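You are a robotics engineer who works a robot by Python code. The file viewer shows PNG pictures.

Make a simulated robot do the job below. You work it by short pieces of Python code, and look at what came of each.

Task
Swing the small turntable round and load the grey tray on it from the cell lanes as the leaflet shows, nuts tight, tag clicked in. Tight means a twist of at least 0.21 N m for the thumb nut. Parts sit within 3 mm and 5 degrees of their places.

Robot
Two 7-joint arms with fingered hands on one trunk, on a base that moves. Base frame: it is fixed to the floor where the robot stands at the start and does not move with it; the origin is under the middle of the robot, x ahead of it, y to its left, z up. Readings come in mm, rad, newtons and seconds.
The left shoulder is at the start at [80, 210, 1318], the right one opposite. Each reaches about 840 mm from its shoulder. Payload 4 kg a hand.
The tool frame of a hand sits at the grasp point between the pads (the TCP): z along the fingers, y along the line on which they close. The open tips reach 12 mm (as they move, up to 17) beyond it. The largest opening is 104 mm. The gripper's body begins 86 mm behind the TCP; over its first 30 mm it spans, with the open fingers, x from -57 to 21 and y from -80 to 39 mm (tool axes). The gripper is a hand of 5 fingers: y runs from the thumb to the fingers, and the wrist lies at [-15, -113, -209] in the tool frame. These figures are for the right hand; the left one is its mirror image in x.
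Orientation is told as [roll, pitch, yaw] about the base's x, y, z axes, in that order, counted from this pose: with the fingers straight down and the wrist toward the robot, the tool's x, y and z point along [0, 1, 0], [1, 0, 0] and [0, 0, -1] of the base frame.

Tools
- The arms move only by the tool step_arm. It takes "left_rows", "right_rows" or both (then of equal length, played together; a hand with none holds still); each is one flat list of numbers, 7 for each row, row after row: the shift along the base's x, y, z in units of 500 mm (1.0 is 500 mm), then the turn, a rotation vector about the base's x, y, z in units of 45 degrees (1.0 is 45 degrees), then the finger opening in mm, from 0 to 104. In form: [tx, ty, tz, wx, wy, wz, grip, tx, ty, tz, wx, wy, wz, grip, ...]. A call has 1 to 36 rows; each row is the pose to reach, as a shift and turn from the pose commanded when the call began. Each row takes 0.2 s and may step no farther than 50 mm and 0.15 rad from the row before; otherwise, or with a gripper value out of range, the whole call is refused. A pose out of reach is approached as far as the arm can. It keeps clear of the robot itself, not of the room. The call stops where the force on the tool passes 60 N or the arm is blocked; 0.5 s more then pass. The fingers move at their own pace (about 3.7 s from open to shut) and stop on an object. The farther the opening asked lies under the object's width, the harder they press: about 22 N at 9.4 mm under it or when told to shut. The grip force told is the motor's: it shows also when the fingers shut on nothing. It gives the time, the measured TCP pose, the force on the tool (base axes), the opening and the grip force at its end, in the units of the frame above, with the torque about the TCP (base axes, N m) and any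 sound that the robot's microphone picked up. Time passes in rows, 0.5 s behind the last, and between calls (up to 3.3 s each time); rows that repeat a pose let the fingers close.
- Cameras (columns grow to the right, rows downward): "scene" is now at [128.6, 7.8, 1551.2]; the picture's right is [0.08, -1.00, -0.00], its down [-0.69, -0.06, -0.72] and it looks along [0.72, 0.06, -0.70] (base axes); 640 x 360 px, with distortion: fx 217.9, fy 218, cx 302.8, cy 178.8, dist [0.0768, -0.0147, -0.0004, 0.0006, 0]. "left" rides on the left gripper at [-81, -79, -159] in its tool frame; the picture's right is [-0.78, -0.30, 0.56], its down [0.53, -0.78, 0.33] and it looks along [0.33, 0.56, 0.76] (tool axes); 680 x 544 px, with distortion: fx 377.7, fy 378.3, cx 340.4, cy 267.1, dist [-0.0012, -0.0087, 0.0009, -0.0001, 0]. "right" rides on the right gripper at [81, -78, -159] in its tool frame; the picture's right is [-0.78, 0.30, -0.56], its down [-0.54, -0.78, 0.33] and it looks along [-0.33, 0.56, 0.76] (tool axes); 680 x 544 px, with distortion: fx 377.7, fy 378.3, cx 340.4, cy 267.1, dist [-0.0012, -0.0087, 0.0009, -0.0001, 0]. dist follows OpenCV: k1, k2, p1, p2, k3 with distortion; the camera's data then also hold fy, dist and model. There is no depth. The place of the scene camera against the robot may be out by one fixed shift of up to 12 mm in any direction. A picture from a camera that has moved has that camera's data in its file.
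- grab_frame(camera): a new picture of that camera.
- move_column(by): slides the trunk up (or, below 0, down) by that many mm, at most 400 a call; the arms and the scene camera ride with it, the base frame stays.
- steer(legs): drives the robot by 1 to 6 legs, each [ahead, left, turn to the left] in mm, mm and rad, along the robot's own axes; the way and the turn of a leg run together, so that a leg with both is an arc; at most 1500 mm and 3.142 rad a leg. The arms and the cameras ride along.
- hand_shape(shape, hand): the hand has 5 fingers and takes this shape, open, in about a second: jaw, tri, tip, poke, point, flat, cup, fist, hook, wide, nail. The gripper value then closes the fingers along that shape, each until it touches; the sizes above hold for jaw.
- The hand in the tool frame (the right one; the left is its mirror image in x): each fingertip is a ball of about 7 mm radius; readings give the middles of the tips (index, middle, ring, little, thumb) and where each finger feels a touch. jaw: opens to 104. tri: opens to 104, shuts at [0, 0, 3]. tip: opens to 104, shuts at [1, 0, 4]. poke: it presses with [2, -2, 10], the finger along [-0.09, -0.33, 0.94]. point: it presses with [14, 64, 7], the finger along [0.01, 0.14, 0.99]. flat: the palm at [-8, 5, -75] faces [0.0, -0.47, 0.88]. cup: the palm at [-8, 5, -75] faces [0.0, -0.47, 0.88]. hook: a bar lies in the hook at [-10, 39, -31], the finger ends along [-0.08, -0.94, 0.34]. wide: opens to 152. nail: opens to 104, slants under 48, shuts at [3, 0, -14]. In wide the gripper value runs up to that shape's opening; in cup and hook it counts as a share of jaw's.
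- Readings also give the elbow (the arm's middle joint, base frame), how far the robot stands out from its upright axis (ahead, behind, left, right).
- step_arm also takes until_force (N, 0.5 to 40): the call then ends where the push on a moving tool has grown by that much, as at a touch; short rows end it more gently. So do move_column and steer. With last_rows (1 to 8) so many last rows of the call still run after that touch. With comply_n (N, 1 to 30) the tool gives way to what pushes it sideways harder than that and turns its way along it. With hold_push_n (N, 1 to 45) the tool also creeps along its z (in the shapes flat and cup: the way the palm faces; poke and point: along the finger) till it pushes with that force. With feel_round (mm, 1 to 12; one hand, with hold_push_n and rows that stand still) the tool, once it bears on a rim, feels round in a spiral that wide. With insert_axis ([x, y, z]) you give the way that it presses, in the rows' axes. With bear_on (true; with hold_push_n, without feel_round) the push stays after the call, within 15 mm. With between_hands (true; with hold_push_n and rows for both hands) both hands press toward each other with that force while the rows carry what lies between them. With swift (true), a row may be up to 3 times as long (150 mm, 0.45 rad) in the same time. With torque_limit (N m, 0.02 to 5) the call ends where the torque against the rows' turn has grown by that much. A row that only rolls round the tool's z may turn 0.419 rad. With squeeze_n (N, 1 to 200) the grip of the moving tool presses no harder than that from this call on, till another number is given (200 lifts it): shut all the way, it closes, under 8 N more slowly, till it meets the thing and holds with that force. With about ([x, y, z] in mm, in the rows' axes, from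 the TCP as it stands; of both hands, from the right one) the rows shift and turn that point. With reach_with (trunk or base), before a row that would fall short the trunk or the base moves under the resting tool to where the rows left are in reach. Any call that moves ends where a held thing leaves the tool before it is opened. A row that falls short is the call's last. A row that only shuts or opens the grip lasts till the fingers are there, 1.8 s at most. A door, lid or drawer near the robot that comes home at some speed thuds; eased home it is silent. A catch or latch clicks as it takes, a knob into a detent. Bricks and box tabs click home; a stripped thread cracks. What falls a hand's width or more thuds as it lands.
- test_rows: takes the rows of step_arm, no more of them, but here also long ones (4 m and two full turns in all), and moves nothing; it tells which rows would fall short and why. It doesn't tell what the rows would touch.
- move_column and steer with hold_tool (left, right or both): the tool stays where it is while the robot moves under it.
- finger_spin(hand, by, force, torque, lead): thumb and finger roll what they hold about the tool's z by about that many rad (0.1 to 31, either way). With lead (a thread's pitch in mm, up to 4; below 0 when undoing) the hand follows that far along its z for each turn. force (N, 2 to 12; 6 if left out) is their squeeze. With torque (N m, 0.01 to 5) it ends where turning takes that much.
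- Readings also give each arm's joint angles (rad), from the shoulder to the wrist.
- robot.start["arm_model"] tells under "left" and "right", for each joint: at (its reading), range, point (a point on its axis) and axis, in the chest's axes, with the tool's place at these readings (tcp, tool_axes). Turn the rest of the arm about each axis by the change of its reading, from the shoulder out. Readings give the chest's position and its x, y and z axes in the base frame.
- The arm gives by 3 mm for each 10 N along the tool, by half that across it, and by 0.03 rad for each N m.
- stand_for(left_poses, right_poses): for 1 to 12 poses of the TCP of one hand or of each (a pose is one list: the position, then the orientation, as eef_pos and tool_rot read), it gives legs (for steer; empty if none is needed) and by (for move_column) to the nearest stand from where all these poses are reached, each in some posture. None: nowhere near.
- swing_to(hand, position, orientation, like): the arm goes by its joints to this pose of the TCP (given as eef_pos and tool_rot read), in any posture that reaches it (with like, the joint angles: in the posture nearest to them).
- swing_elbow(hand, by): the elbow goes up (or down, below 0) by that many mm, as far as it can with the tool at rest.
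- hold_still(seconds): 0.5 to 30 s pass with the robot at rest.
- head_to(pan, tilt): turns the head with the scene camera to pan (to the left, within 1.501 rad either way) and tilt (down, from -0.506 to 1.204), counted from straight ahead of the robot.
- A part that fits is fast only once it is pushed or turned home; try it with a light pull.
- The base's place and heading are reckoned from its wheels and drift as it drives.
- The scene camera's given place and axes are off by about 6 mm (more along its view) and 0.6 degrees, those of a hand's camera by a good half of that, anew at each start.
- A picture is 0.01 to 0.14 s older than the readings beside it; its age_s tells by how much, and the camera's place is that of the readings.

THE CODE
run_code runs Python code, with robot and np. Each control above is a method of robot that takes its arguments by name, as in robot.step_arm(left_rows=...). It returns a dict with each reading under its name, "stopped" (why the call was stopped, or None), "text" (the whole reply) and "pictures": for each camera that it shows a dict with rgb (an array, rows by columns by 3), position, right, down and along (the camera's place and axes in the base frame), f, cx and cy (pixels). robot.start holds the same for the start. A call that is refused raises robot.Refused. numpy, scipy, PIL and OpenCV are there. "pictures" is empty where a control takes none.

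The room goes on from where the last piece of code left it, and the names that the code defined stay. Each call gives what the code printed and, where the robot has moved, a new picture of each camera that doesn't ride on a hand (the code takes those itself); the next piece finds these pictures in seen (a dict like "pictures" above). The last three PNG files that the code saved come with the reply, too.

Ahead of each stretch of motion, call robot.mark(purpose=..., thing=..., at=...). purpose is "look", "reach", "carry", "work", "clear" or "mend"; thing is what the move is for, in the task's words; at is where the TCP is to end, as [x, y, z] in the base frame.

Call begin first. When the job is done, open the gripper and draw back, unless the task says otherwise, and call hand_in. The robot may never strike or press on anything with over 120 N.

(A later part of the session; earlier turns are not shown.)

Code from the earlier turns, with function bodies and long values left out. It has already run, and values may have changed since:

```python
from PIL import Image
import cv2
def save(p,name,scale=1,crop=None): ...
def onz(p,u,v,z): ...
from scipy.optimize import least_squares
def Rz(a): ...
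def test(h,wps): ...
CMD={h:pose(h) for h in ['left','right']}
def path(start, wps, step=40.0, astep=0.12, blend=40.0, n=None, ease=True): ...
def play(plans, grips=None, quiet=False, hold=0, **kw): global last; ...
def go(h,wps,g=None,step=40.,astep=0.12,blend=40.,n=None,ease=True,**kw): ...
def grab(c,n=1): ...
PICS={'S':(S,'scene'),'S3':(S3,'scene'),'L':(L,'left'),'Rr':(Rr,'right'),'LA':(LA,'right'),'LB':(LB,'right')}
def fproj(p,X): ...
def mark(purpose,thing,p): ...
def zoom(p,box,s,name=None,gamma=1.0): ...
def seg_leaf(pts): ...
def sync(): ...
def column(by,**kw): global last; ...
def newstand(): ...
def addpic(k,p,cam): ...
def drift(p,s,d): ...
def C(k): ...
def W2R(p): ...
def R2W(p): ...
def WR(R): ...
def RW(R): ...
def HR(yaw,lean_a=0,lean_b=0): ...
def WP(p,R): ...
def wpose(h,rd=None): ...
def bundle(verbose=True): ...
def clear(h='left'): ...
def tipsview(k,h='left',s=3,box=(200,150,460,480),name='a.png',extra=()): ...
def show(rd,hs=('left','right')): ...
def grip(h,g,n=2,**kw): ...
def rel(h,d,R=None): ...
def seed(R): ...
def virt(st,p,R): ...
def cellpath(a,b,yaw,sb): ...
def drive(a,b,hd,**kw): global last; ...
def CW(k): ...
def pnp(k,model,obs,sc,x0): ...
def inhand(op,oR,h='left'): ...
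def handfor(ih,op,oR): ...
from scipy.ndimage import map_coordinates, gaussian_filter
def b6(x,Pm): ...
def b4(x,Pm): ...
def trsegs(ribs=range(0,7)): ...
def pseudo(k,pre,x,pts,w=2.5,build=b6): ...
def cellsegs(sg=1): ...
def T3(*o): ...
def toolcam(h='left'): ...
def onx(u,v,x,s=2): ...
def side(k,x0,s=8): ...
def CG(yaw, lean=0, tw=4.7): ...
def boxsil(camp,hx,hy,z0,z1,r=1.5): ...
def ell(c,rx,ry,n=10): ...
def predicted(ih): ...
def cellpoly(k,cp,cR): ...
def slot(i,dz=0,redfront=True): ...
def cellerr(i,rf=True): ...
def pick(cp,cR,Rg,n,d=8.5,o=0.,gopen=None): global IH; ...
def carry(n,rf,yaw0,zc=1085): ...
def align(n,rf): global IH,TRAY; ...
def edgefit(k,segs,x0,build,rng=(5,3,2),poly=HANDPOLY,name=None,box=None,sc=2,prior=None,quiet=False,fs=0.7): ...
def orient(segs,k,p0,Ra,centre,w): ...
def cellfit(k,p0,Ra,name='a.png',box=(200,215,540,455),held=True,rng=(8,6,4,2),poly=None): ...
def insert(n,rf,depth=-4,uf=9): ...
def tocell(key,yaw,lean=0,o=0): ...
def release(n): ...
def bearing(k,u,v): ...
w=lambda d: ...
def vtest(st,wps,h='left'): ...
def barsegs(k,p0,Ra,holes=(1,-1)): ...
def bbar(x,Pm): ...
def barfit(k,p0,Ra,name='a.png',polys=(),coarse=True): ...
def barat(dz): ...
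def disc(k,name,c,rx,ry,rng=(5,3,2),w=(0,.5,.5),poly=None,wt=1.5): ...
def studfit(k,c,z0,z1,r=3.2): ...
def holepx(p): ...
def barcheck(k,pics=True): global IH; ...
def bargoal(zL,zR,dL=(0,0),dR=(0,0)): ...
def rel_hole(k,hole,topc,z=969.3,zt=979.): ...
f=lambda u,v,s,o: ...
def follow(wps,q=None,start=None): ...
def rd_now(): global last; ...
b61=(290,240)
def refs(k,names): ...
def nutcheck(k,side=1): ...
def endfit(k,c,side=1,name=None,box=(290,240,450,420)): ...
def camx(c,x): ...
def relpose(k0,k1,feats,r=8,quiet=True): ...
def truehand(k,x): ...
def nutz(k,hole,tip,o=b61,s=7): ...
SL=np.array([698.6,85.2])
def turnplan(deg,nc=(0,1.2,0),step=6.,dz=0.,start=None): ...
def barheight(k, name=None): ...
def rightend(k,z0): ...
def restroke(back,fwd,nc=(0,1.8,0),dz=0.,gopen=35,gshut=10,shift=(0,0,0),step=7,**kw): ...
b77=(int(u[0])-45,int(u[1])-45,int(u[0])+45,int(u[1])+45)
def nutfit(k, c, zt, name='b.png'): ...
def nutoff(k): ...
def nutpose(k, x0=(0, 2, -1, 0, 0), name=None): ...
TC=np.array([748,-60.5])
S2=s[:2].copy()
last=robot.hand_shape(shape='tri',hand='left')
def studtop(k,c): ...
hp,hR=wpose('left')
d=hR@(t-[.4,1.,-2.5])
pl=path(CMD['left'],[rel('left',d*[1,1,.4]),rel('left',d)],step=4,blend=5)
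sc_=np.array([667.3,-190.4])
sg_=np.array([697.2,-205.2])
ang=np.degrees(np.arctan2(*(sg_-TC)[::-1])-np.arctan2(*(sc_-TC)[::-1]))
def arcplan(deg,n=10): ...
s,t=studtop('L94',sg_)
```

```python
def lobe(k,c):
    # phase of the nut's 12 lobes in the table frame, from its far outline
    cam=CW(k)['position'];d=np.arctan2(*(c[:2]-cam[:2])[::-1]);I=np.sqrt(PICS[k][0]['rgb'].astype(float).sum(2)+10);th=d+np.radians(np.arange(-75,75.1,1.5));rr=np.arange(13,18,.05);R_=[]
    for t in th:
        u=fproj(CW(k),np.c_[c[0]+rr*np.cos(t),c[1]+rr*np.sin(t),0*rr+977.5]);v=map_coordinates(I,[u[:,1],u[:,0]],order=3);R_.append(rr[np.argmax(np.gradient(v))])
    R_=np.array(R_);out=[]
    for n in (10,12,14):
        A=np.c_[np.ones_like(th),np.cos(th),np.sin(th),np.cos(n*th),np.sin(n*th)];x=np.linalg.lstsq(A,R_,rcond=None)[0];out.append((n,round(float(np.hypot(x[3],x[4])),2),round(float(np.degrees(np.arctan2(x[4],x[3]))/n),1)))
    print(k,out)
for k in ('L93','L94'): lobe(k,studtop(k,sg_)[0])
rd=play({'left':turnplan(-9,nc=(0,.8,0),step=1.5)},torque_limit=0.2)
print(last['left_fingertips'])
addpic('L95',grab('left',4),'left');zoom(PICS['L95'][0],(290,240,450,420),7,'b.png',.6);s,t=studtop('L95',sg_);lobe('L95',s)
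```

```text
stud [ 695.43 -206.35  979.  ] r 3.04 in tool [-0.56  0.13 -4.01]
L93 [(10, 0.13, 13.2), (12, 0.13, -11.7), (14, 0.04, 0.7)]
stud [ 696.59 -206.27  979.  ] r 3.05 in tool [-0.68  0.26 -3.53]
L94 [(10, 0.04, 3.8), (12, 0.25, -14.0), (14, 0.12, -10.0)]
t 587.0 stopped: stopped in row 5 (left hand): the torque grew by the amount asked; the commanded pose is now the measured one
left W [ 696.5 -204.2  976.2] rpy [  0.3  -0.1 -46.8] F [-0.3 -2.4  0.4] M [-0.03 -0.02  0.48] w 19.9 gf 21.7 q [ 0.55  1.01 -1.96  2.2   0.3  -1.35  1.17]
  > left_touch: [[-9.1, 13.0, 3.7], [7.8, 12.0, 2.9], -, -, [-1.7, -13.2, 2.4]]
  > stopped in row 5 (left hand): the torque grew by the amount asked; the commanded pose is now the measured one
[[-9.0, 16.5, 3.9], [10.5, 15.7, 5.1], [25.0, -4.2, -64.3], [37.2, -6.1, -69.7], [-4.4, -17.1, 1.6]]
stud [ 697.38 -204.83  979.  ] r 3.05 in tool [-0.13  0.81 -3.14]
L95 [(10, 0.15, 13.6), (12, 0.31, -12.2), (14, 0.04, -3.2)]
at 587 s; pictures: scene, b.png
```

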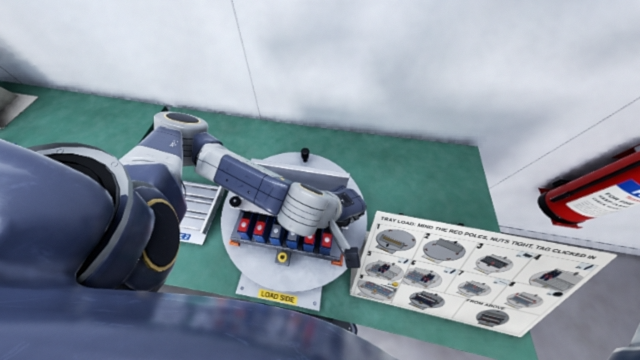

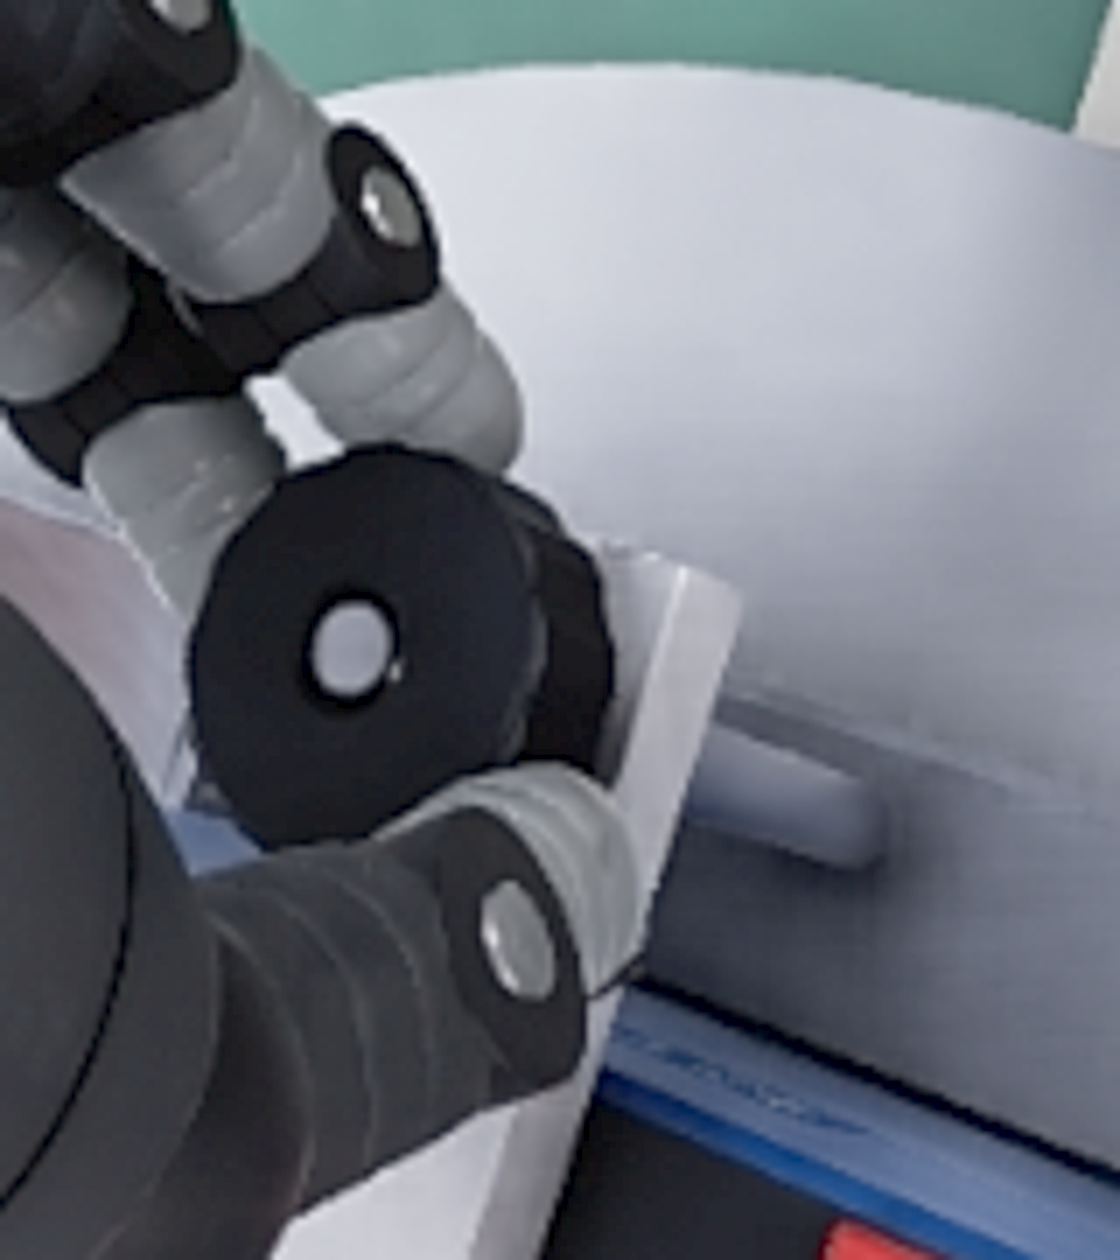

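```python
def crn(k,c,t,s,o):
    print(k,(onz(CW(k),*f(*c,s,o),963.7)-onz(CW(k),*f(*t,s,o),979.))[:2].round(2))
crn('L78',(865,352),(340,470),12,b77);crn('L83',(895,672),(644,734),7,b61);crn('L89',(717,595),(376,645),7,b61);crn('L93',(713,676),(352,650),7,b61);crn('L94',(700,587),(357,648),7,b61);crn('L95',(683,567),(352,648),7,b61)
ims=[]
for k in ('L89','L93','L94','L95'):
    c=studtop(k,sg_)[0];g=np.arange(-24,24,.15);A,B=np.meshgrid(-g,-g,indexing='ij');u=fproj(CW(k),np.c_[c[0]+A.ravel(),c[1]+B.ravel(),np.full(A.size,978.3)]).reshape(*A.shape,2).astype(np.float32)
    ims.append((255*(cv2.remap(PICS[k][0]['rgb'],u[...,0],u[...,1],cv2.INTER_CUBIC)/255.)**.45).astype(np.uint8))
Image.fromarray(np.hstack(ims)).save('a.png')
```

```text
L78 [-13.12 -13.11]
L83 [-11.09 -13.69]
L89 [-14.05 -13.17]
L93 [-14.64 -13.63]
L94 [-14.6  -13.02]
L95 [-14.4  -12.84]
stud [ 696.81 -204.84  979.  ] r 3.02 in tool [-1.84  0.13 -3.03]
stud [ 695.43 -206.35  979.  ] r 3.04 in tool [-0.56  0.13 -4.01]
stud [ 696.59 -206.27  979.  ] r 3.05 in tool [-0.68  0.26 -3.53]
stud [ 697.38 -204.83  979.  ] r 3.05 in tool [-0.13  0.81 -3.14]
at 587 s; pictures: a.png
```

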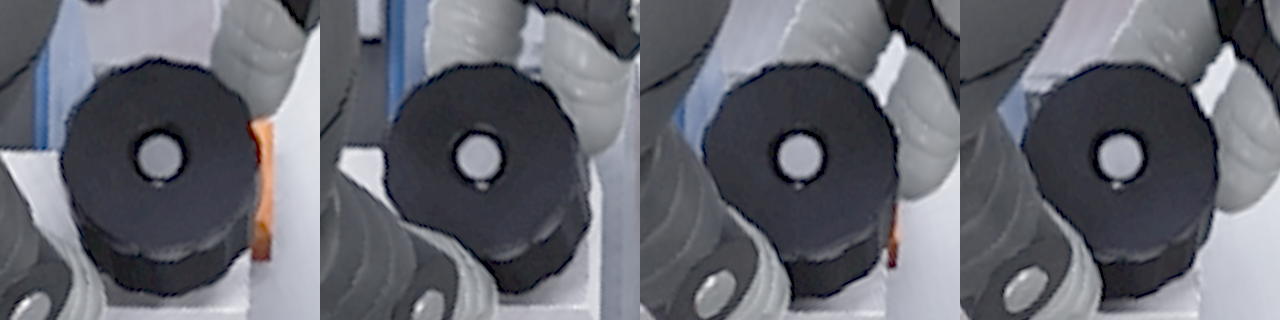

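```python
sync()
mark('clear','thumb nut',W2R((697,-204,1010)))
un=turnplan(10,nc=(0,.8,0),step=5);e=un[-1];ew=R2W(e[0]);eR=RW(e[1])
RT=HR(-112);T=np.r_[SL+[.8,.8],0]-RT@[.4,1.,0]
rd=play({'left':un+[e]},{'left':[0]*(len(un)-1)+[22,40]})
wps=[WP(ew+[0,3,42],eR),WP((700,-60,1025),HR(-92)),WP(T+[0,0,1022],RT),WP(T+[0,0,998],RT)]
print(test('left',wps).split('\n')[0])
mark('reach','thumb nut',W2R(T+[0,0,976]))
rd=go('left',wps,step=30,blend=16)
addpic('L96',grab('left',4),'left');save(PICS['L96'][0],'l.png',2);s,t=studtop('L96',SL);zoom(PICS['L96'][0],(290,240,450,420),7,'b.png',.6)
addpic('S96',grab('scene',10),'scene');Image.fromarray(np.hstack([zoom(PICS[k][0],(210,140,380,310),4) for k in ('S80','S96')])).save('c.png');barheight('S96')
```

```text
t 588.8 stopped: None
left W [ 695.6 -204.4  977.2] rpy [  0.2   0.1 -37.2] F [-0.3 -0.4 -0.2] M [ 0.03  0.02 -0.04] w 41.3 gf 0.1 q [ 0.49  0.93 -1.93  2.19  0.23 -1.52  1.29]
every row is in reach
t 592.6 stopped: None
left W [698.6  88.9 994.9] rpy [  -0.2   -0.1 -112.5] F [ 0.1 -0.7 -0.7] M [ 0.03 -0.01 -0.02] w 41.0 gf 0.0 q [ 1.63  1.56 -1.99  1.97  2.09 -1.17 -1.68]
stud [699.85  86.01 979.  ] r 3.03 in tool [ 0.83  0.48 16.78]
bar lift at b=-170,-127,-82: [-4.8, -2.9, -2.4]
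at 593 s; pictures: scene, l.png, b.png, c.png
```

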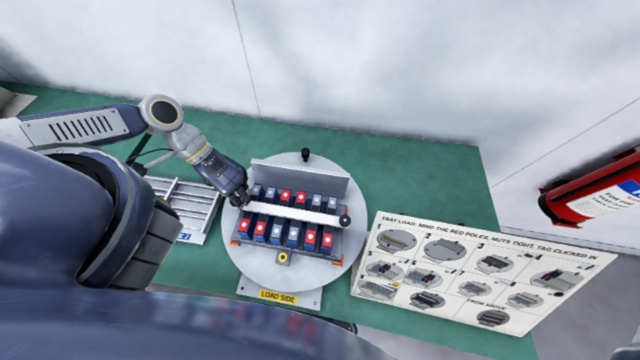

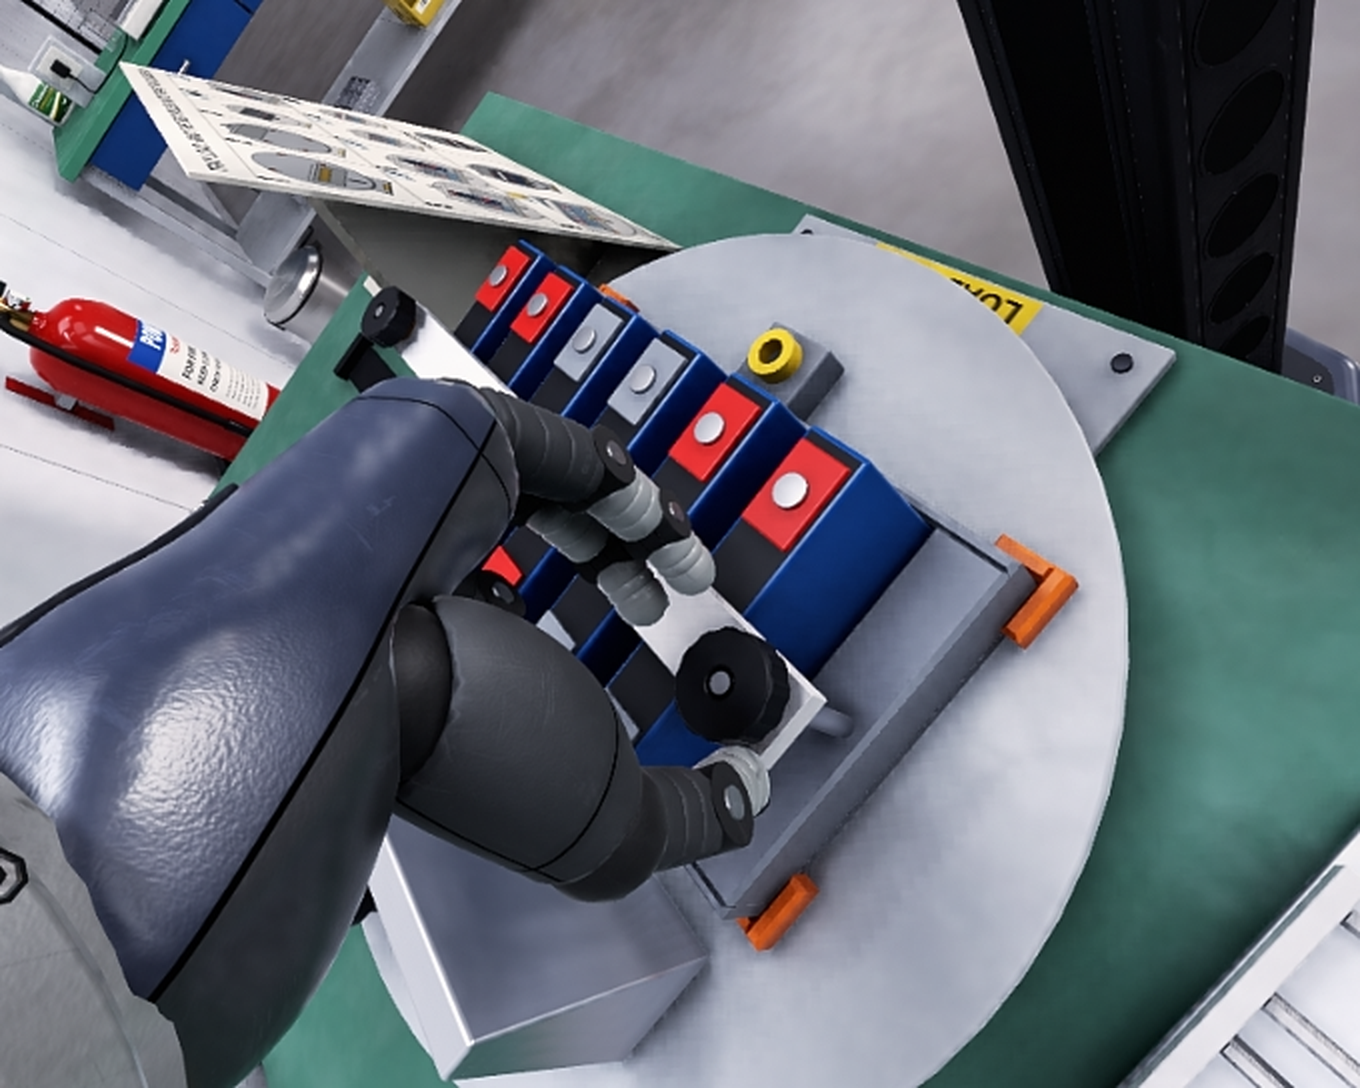

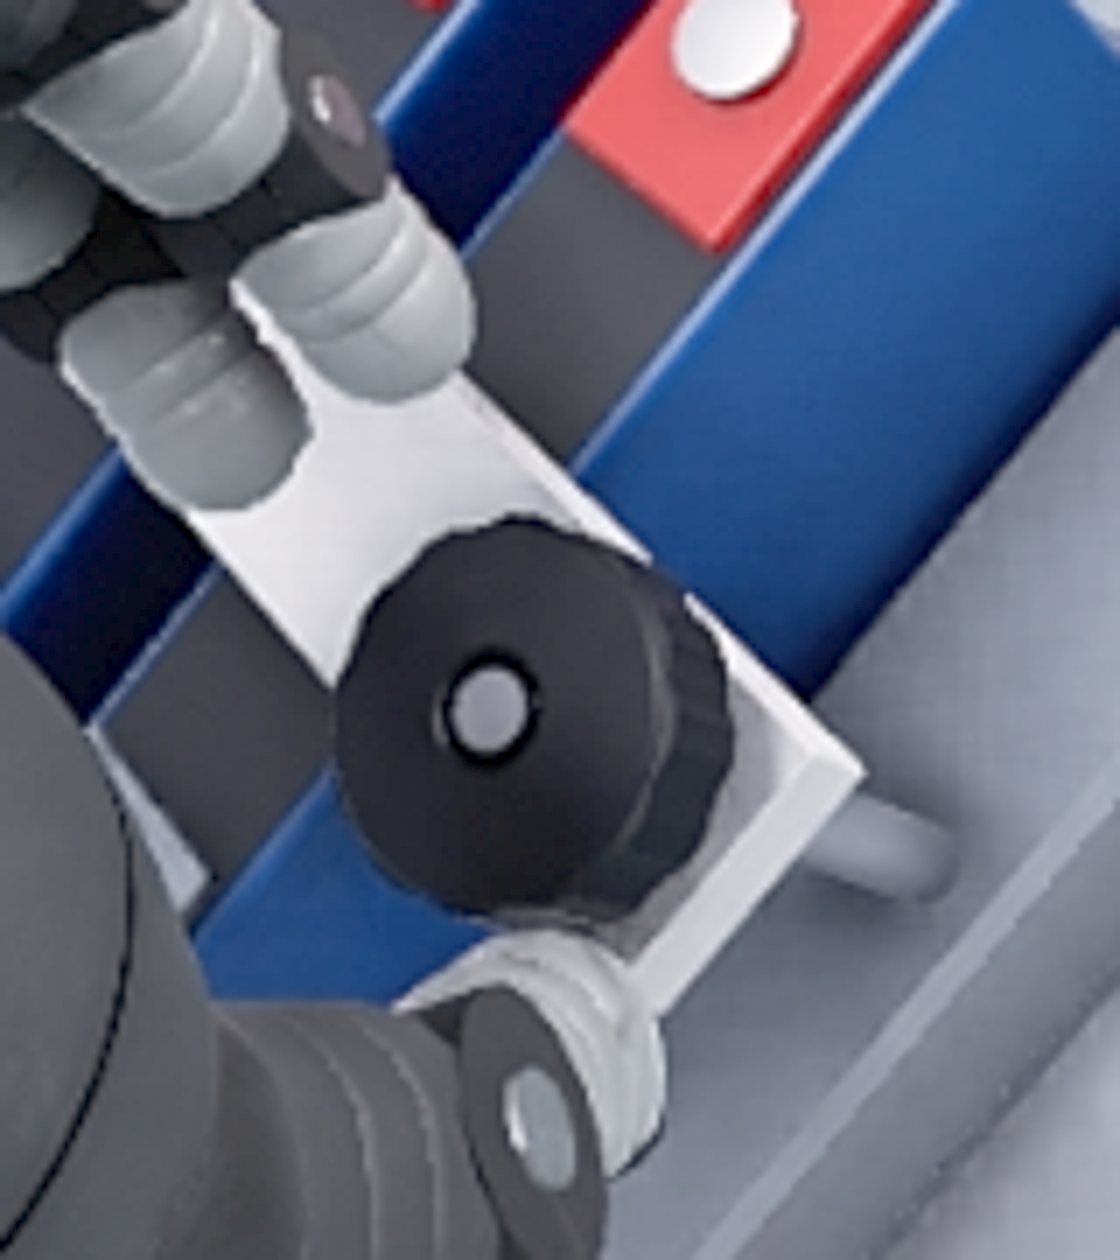

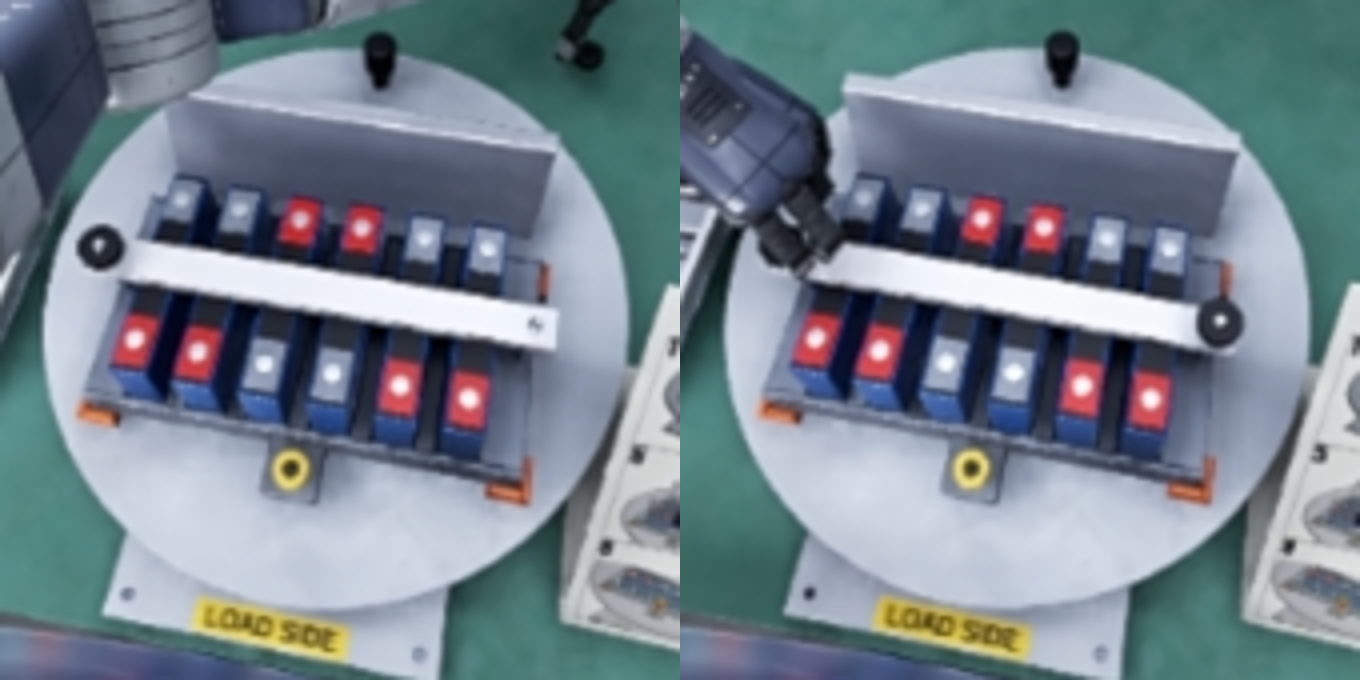

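```python
rd=go('left',[rel('left',(.3,0,-20.8))],g=37,step=7,until_force=5)
addpic('L97',grab('left',4),'left');zoom(PICS['L97'][0],(290,240,450,420),7,'b.png',.6);s,t=studtop('L97',SL);lobe('L97',s)
```

```text
t 594.0 stopped: None
left W [699.3  89.  978. ] rpy [  -0.1    0.1 -112.5] F [ 0.1 -0.3  0.5] M [ 0.01  0.   -0.01] w 36.7 gf 0.0 q [ 1.62  1.52 -2.05  1.95  2.05 -1.13 -1.7 ]
stud [699.5   86.74 979.  ] r 3.02 in tool [ 1.32  1.56 -1.98]
L97 [(10, 0.08, 0.6), (12, 0.21, 5.5), (14, 0.03, 11.3)]
at 594 s; pictures: scene, b.png
```

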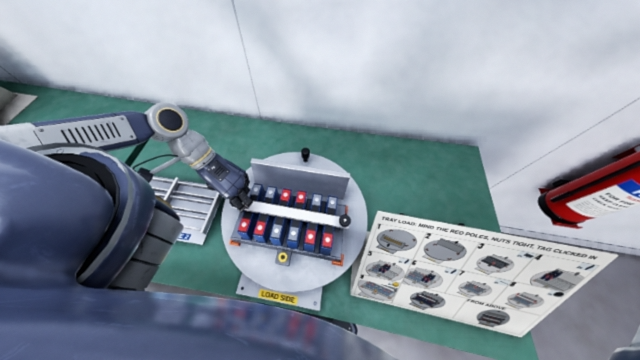

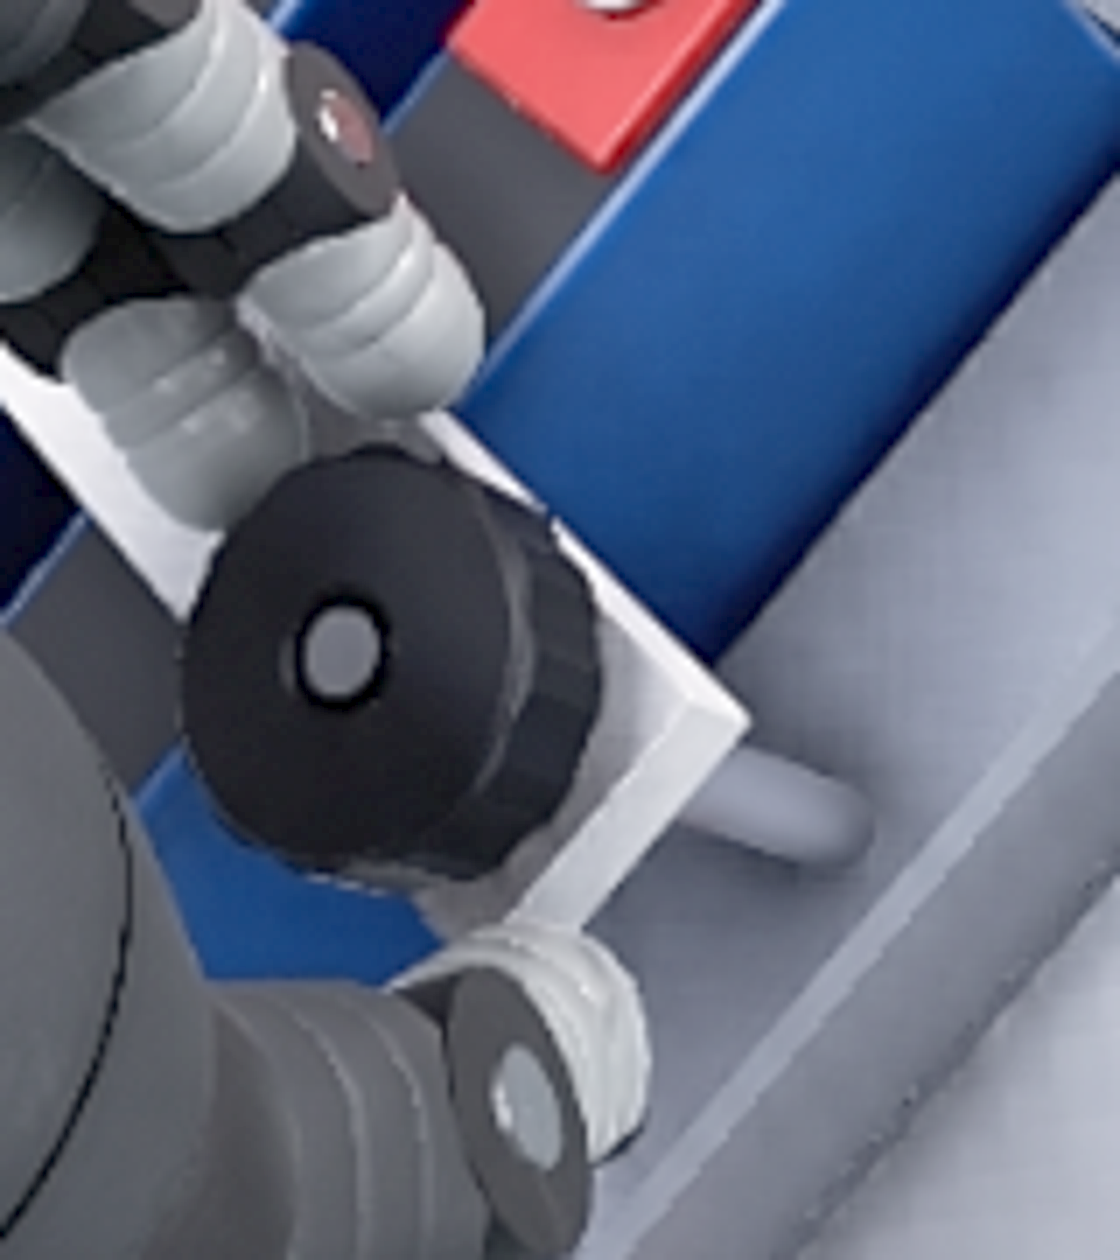

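```python
hp,hR=wpose('left');d=hR@np.array([.8,.5,.5])
mark('work','thumb nut',CMD['left'][0])
rd=play({'left':[rel('left',d)]*4},{'left':[34,0,0,0]},squeeze_n=200)
rd=play({'left':turnplan(-75,nc=(0,.8,0),step=2.5,dz=-.3)},torque_limit=0.33)
print(last['left_fingertips'])
addpic('L98',grab('left',4),'left');zoom(PICS['L98'][0],(290,240,450,420),7,'b.png',.6);s,t=studtop('L98',SL);lobe('L98',s)
```

```text
t 596.0 stopped: None
left W [699.7  88.9 975.3] rpy [  -0.1   -0.1 -112.4] F [-1.   1.9  0.8] M [-0.01  0.01  0.  ] w 21.5 gf 21.3 q [ 1.61  1.52 -2.05  1.94  2.05 -1.13 -1.7 ]
  > left_mean force: [-0.68, 2.41, 0.15]
  > left_touch: [[-7.4, 13.0, 3.8], [6.9, 13.3, 2.6], -, -, [0.3, -14.1, 2.8]]
  > right_mean force: [-0.02, -0.22, -0.16]
t 600.5 stopped: stopped in row 12 (left hand): the torque grew by the amount asked; the commanded pose is now the measured one
left W [702.6  82.8 976.2] rpy [   0.5   -0.5 -137. ] F [ 2.5 -1.4 -0.1] M [0.02 0.04 0.35] w 19.8 gf 22.0 q [ 1.43  1.5  -2.01  1.86  2.02 -1.33 -1.93]
  > left_touch: [[-8.8, 15.0, 3.7], [6.8, 11.2, 3.1], -, -, [-1.8, -13.6, 3.3]]
  > stopped in row 12 (left hand): the torque grew by the amount asked; the commanded pose is now the measured one
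[[-11.0, 18.0, 4.7], [8.9, 13.8, 3.7], [24.9, -3.8, -65.3], [37.1, -6.4, -71.2], [-1.7, -17.6, 2.6]]
stud [699.67  85.89 979.  ] r 3.06 in tool [-2.82  1.32 -1.73]
L98 [(10, 0.06, 11.2), (12, 0.22, 8.4), (14, 0.08, 12.7)]
at 601 s; pictures: scene, b.png
```

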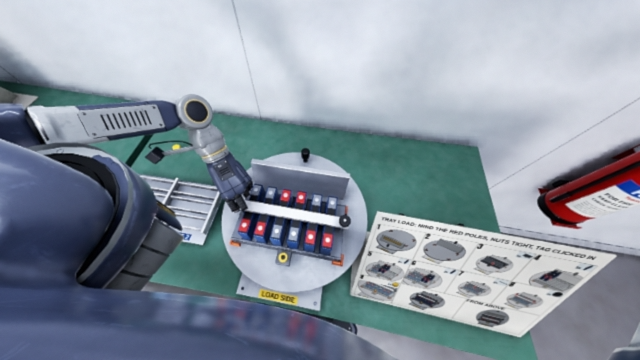

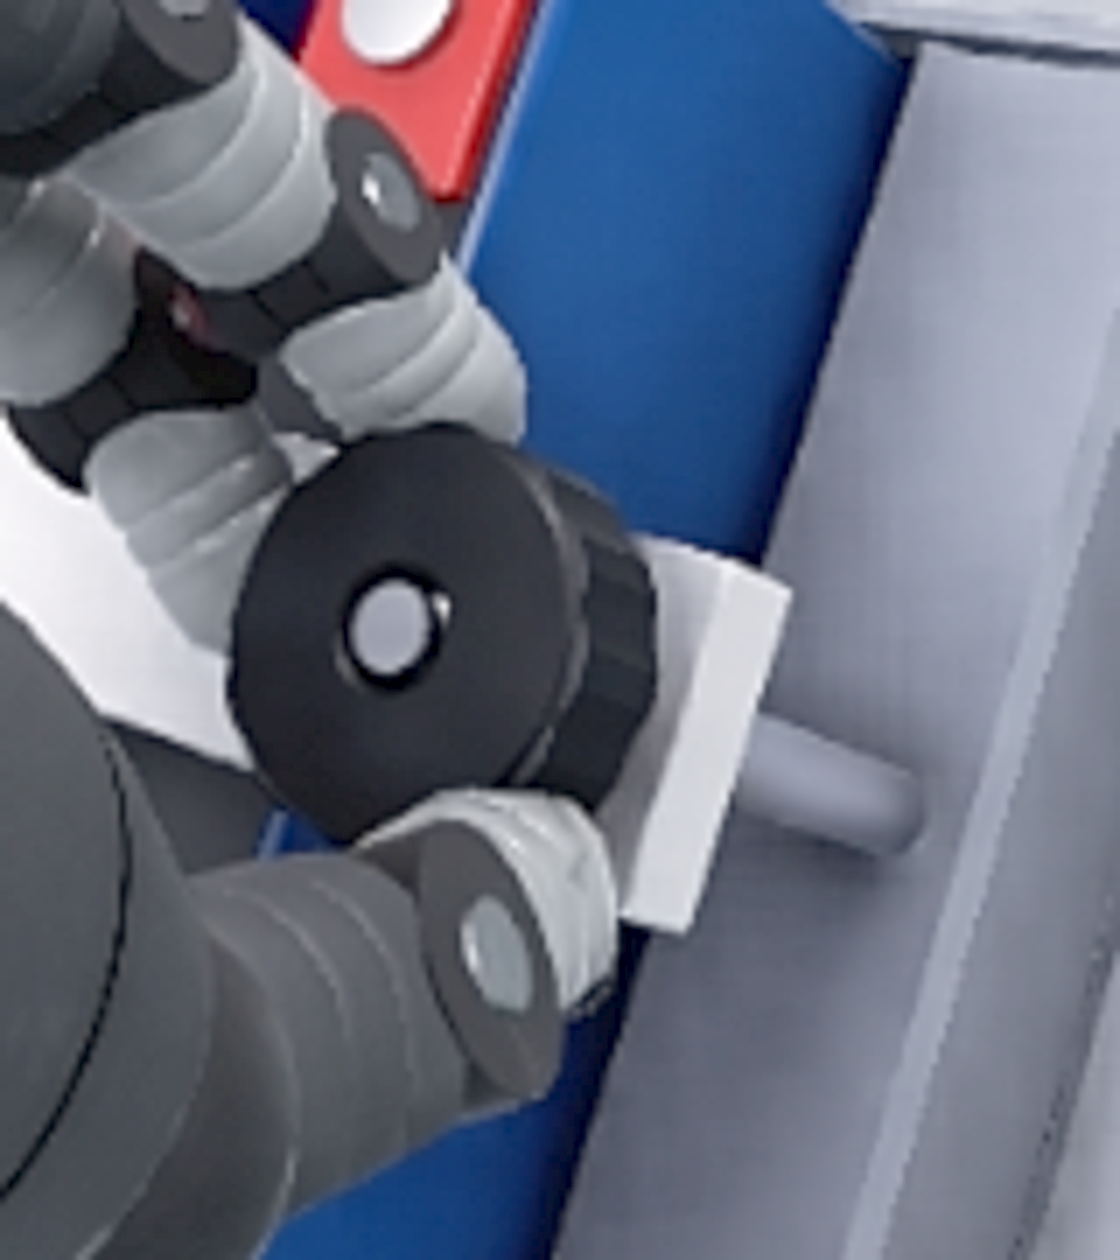

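```python
hp,hR=wpose('left');d=WR(hR@np.array([-1.2,0,0]))
pl=turnplan(-6,nc=(-1.5,1.,0),step=1.5);pl=[(p+d*min(1,(i+1)/3),R) for i,(p,R) in enumerate(pl)]
rd=play({'left':pl},torque_limit=0.12)
print(last['left_fingertips'])
addpic('L99',grab('left',4),'left');zoom(PICS['L99'][0],(290,240,450,420),7,'b.png',.6);s,t=studtop('L99',SL);lobe('L99',s)
ims=[]
for k in ('L76','L96','L97','L98','L99'):
    c=studtop(k,SL)[0];lobe(k,c);g=np.arange(-22,22,.15);A,B=np.meshgrid(-g,-g,indexing='ij');u=fproj(CW(k),np.c_[c[0]+A.ravel(),c[1]+B.ravel(),np.full(A.size,978.3)]).reshape(*A.shape,2).astype(np.float32)
    ims.append((255*(cv2.remap(PICS[k][0]['rgb'],u[...,0],u[...,1],cv2.INTER_CUBIC)/255.)**.45).astype(np.uint8))
Image.fromarray(np.hstack(ims)).save('a.png')
```

```text
t 601.6 stopped: None
left W [702.2  87.2 975.4] rpy [   0.3   -0.5 -142.8] F [ 3.1 -0.   0.2] M [0.   0.03 0.36] w 20.4 gf 22.8 q [ 1.39  1.49 -2.01  1.85  2.01 -1.38 -1.99]
  > left_touch: [[-7.5, 16.2, 3.8], [6.4, 13.5, 3.1], -, -, [-1.5, -12.0, 1.6]]
[[-11.2, 20.0, 3.9], [10.1, 16.0, 2.9], [24.9, -3.8, -65.3], [37.1, -6.4, -71.2], [-0.7, -16.9, 2.2]]
stud [700.77  87.4  979.  ] r 3.02 in tool [-2.72  1.38 -4.18]
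L99 [(10, 0.19, -6.6), (12, 0.22, 1.8), (14, 0.09, 5.0)]
stud [700.13  85.94 979.  ] r 3.04 in tool [ 0.23  0.94 -2.99]
L76 [(10, 0.11, 1.5), (12, 0.21, 5.9), (14, 0.06, -10.7)]
stud [699.85  86.01 979.  ] r 3.03 in tool [ 0.83  0.48 16.78]
L96 [(10, 0.19, 3.8), (12, 0.3, 3.7), (14, 0.16, -5.2)]
stud [699.5   86.74 979.  ] r 3.02 in tool [ 1.32  1.56 -1.98]
L97 [(10, 0.08, 0.6), (12, 0.21, 5.5), (14, 0.03, 11.3)]
stud [699.67  85.89 979.  ] r 3.06 in tool [-2.82  1.32 -1.73]
L98 [(10, 0.06, 11.2), (12, 0.22, 8.4), (14, 0.08, 12.7)]
stud [700.77  87.4  979.  ] r 3.02 in tool [-2.72  1.38 -4.18]
L99 [(10, 0.19, -6.6), (12, 0.22, 1.8), (14, 0.09, 5.0)]
at 602 s; pictures: scene, b.png, a.png
```

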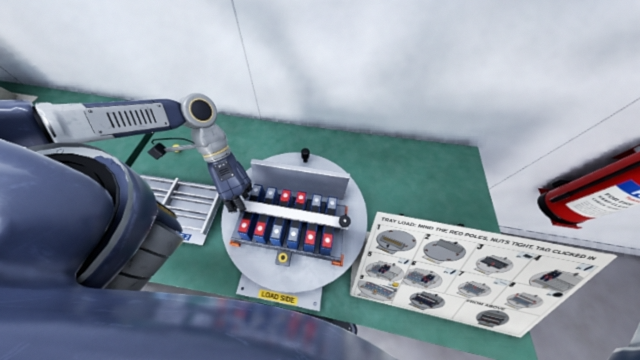

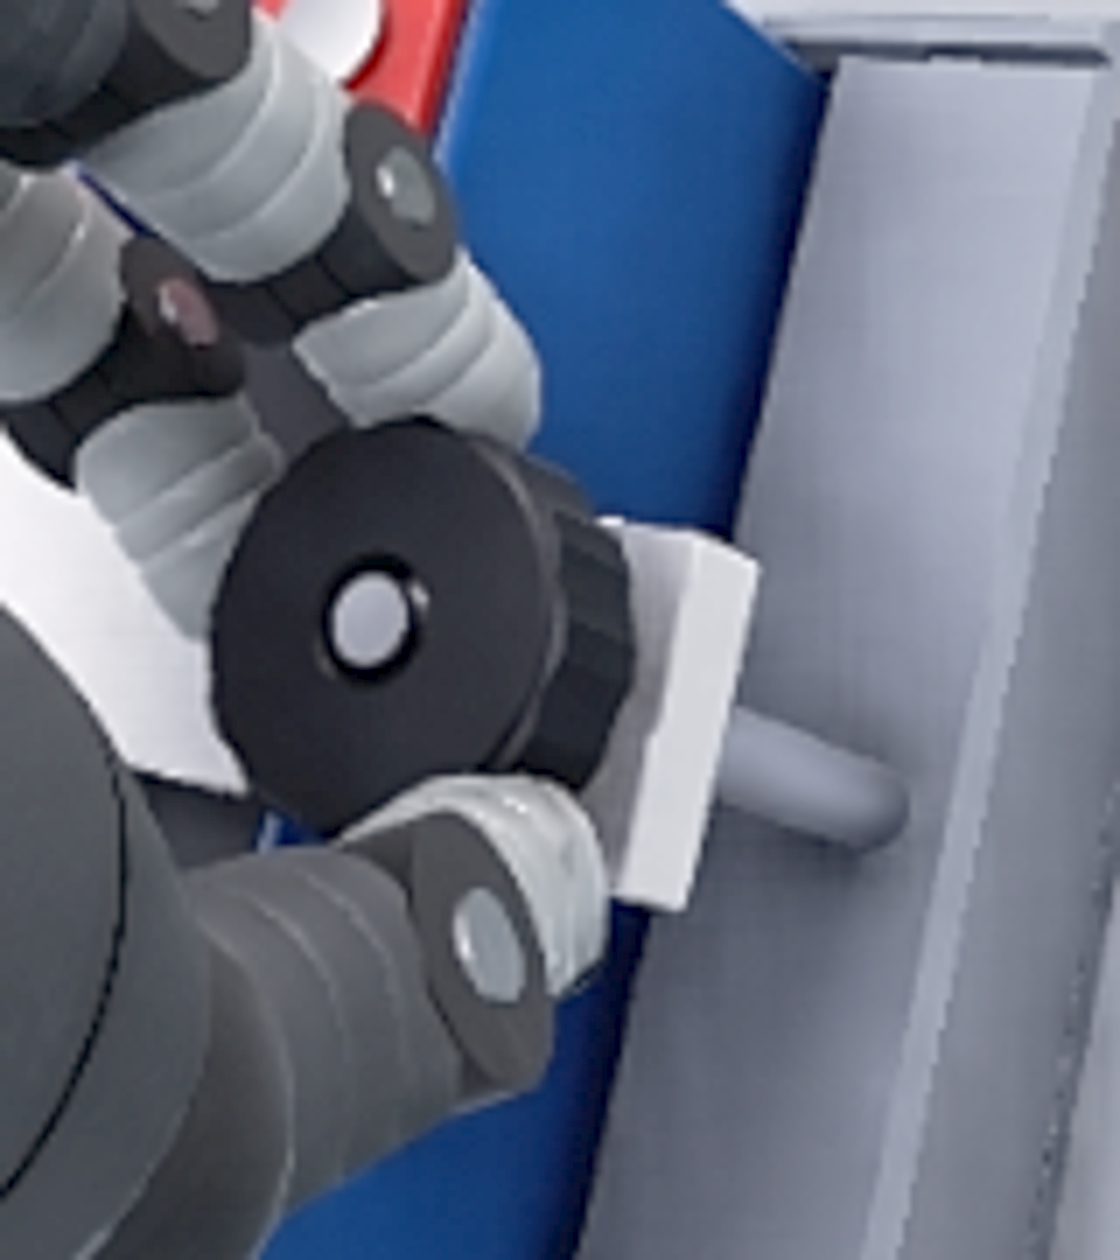

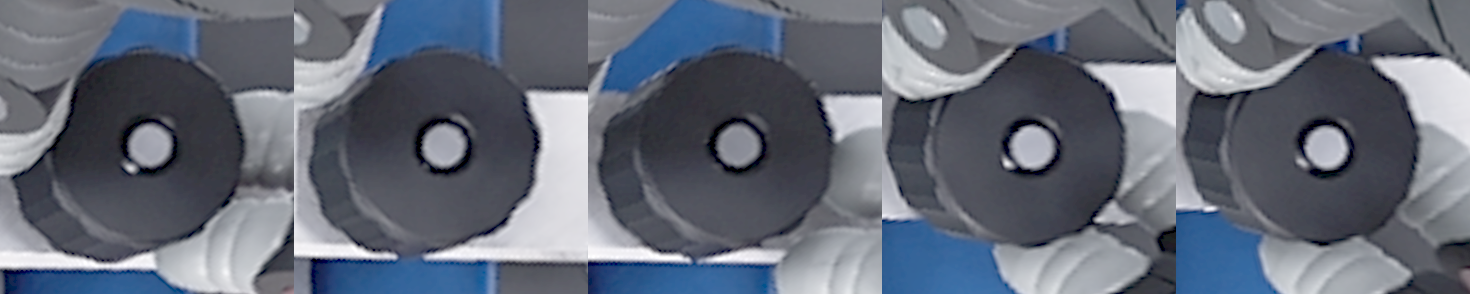

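```python
k='L60';o=(230,484)
for zt in (816,820,824):
    P=np.array([onz(CW(k),*f(u,v,14,o),zt-1) for u,v in [(228,570),(255,420),(320,290),(400,243),(255,740),(305,838)]])
    s_=least_squares(lambda x:np.linalg.norm(P[:,:2]-x[:2],axis=1)-x[2],[940,450,13]).x
    Q=np.array([onz(CW(k),*f(u,v,14,o),zt-1.5) for u,v in [(655,590),(635,430),(635,760),(570,310)]]);PQ=np.vstack([P,Q])
    s2=least_squares(lambda x:np.linalg.norm(PQ[:,:2]-x[:2],axis=1)-x[2],[940,450,13]).x
    print(zt,s_.round(1),s2.round(1),[(h,[float(round(np.linalg.norm(onz(CW(k),*f(u,v,14,o),zt-h)[:2]-s2[:2]),1)) for u,v in [(840,530),(815,370),(805,720)]]) for h in (9,11,13)])
addpic('S99',grab('scene',6),'scene')
Image.fromarray(np.hstack([zoom(PICS['S96'][0],(163,135,190,162),20),zoom(PICS['L91'][0],(626,172,680,226),10),zoom(PICS['L90'][0],(490,90,544,144),10)])).save('a.png')
Image.fromarray(np.hstack([zoom(PICS['L96'][0],(355,148,430,223),9,None,.8),zoom(PICS['L74'][0],(360,130,435,205),9,None,.8)])).save('b.png')
zoom(PICS['L90'][0],(520,110,620,230),10,'c.png');
```

```text
816 [946.3 455.6  13.3] [946.1 455.7  13.4] [(9, [17.8, 17.8, 16.8]), (11, [16.0, 16.1, 15.4]), (13, [14.3, 14.4, 14.1])]
820 [943.5 452.8  13. ] [943.3 452.9  13.1] [(9, [17.3, 17.4, 16.4]), (11, [15.6, 15.6, 15.0]), (13, [13.8, 13.9, 13.7])]
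824 [940.6 450.   12.8] [940.4 450.1  12.9] [(9, [16.8, 16.9, 16.0]), (11, [15.1, 15.2, 14.6]), (13, [13.4, 13.5, 13.3])]
at 602 s; pictures: a.png, b.png, c.png
```

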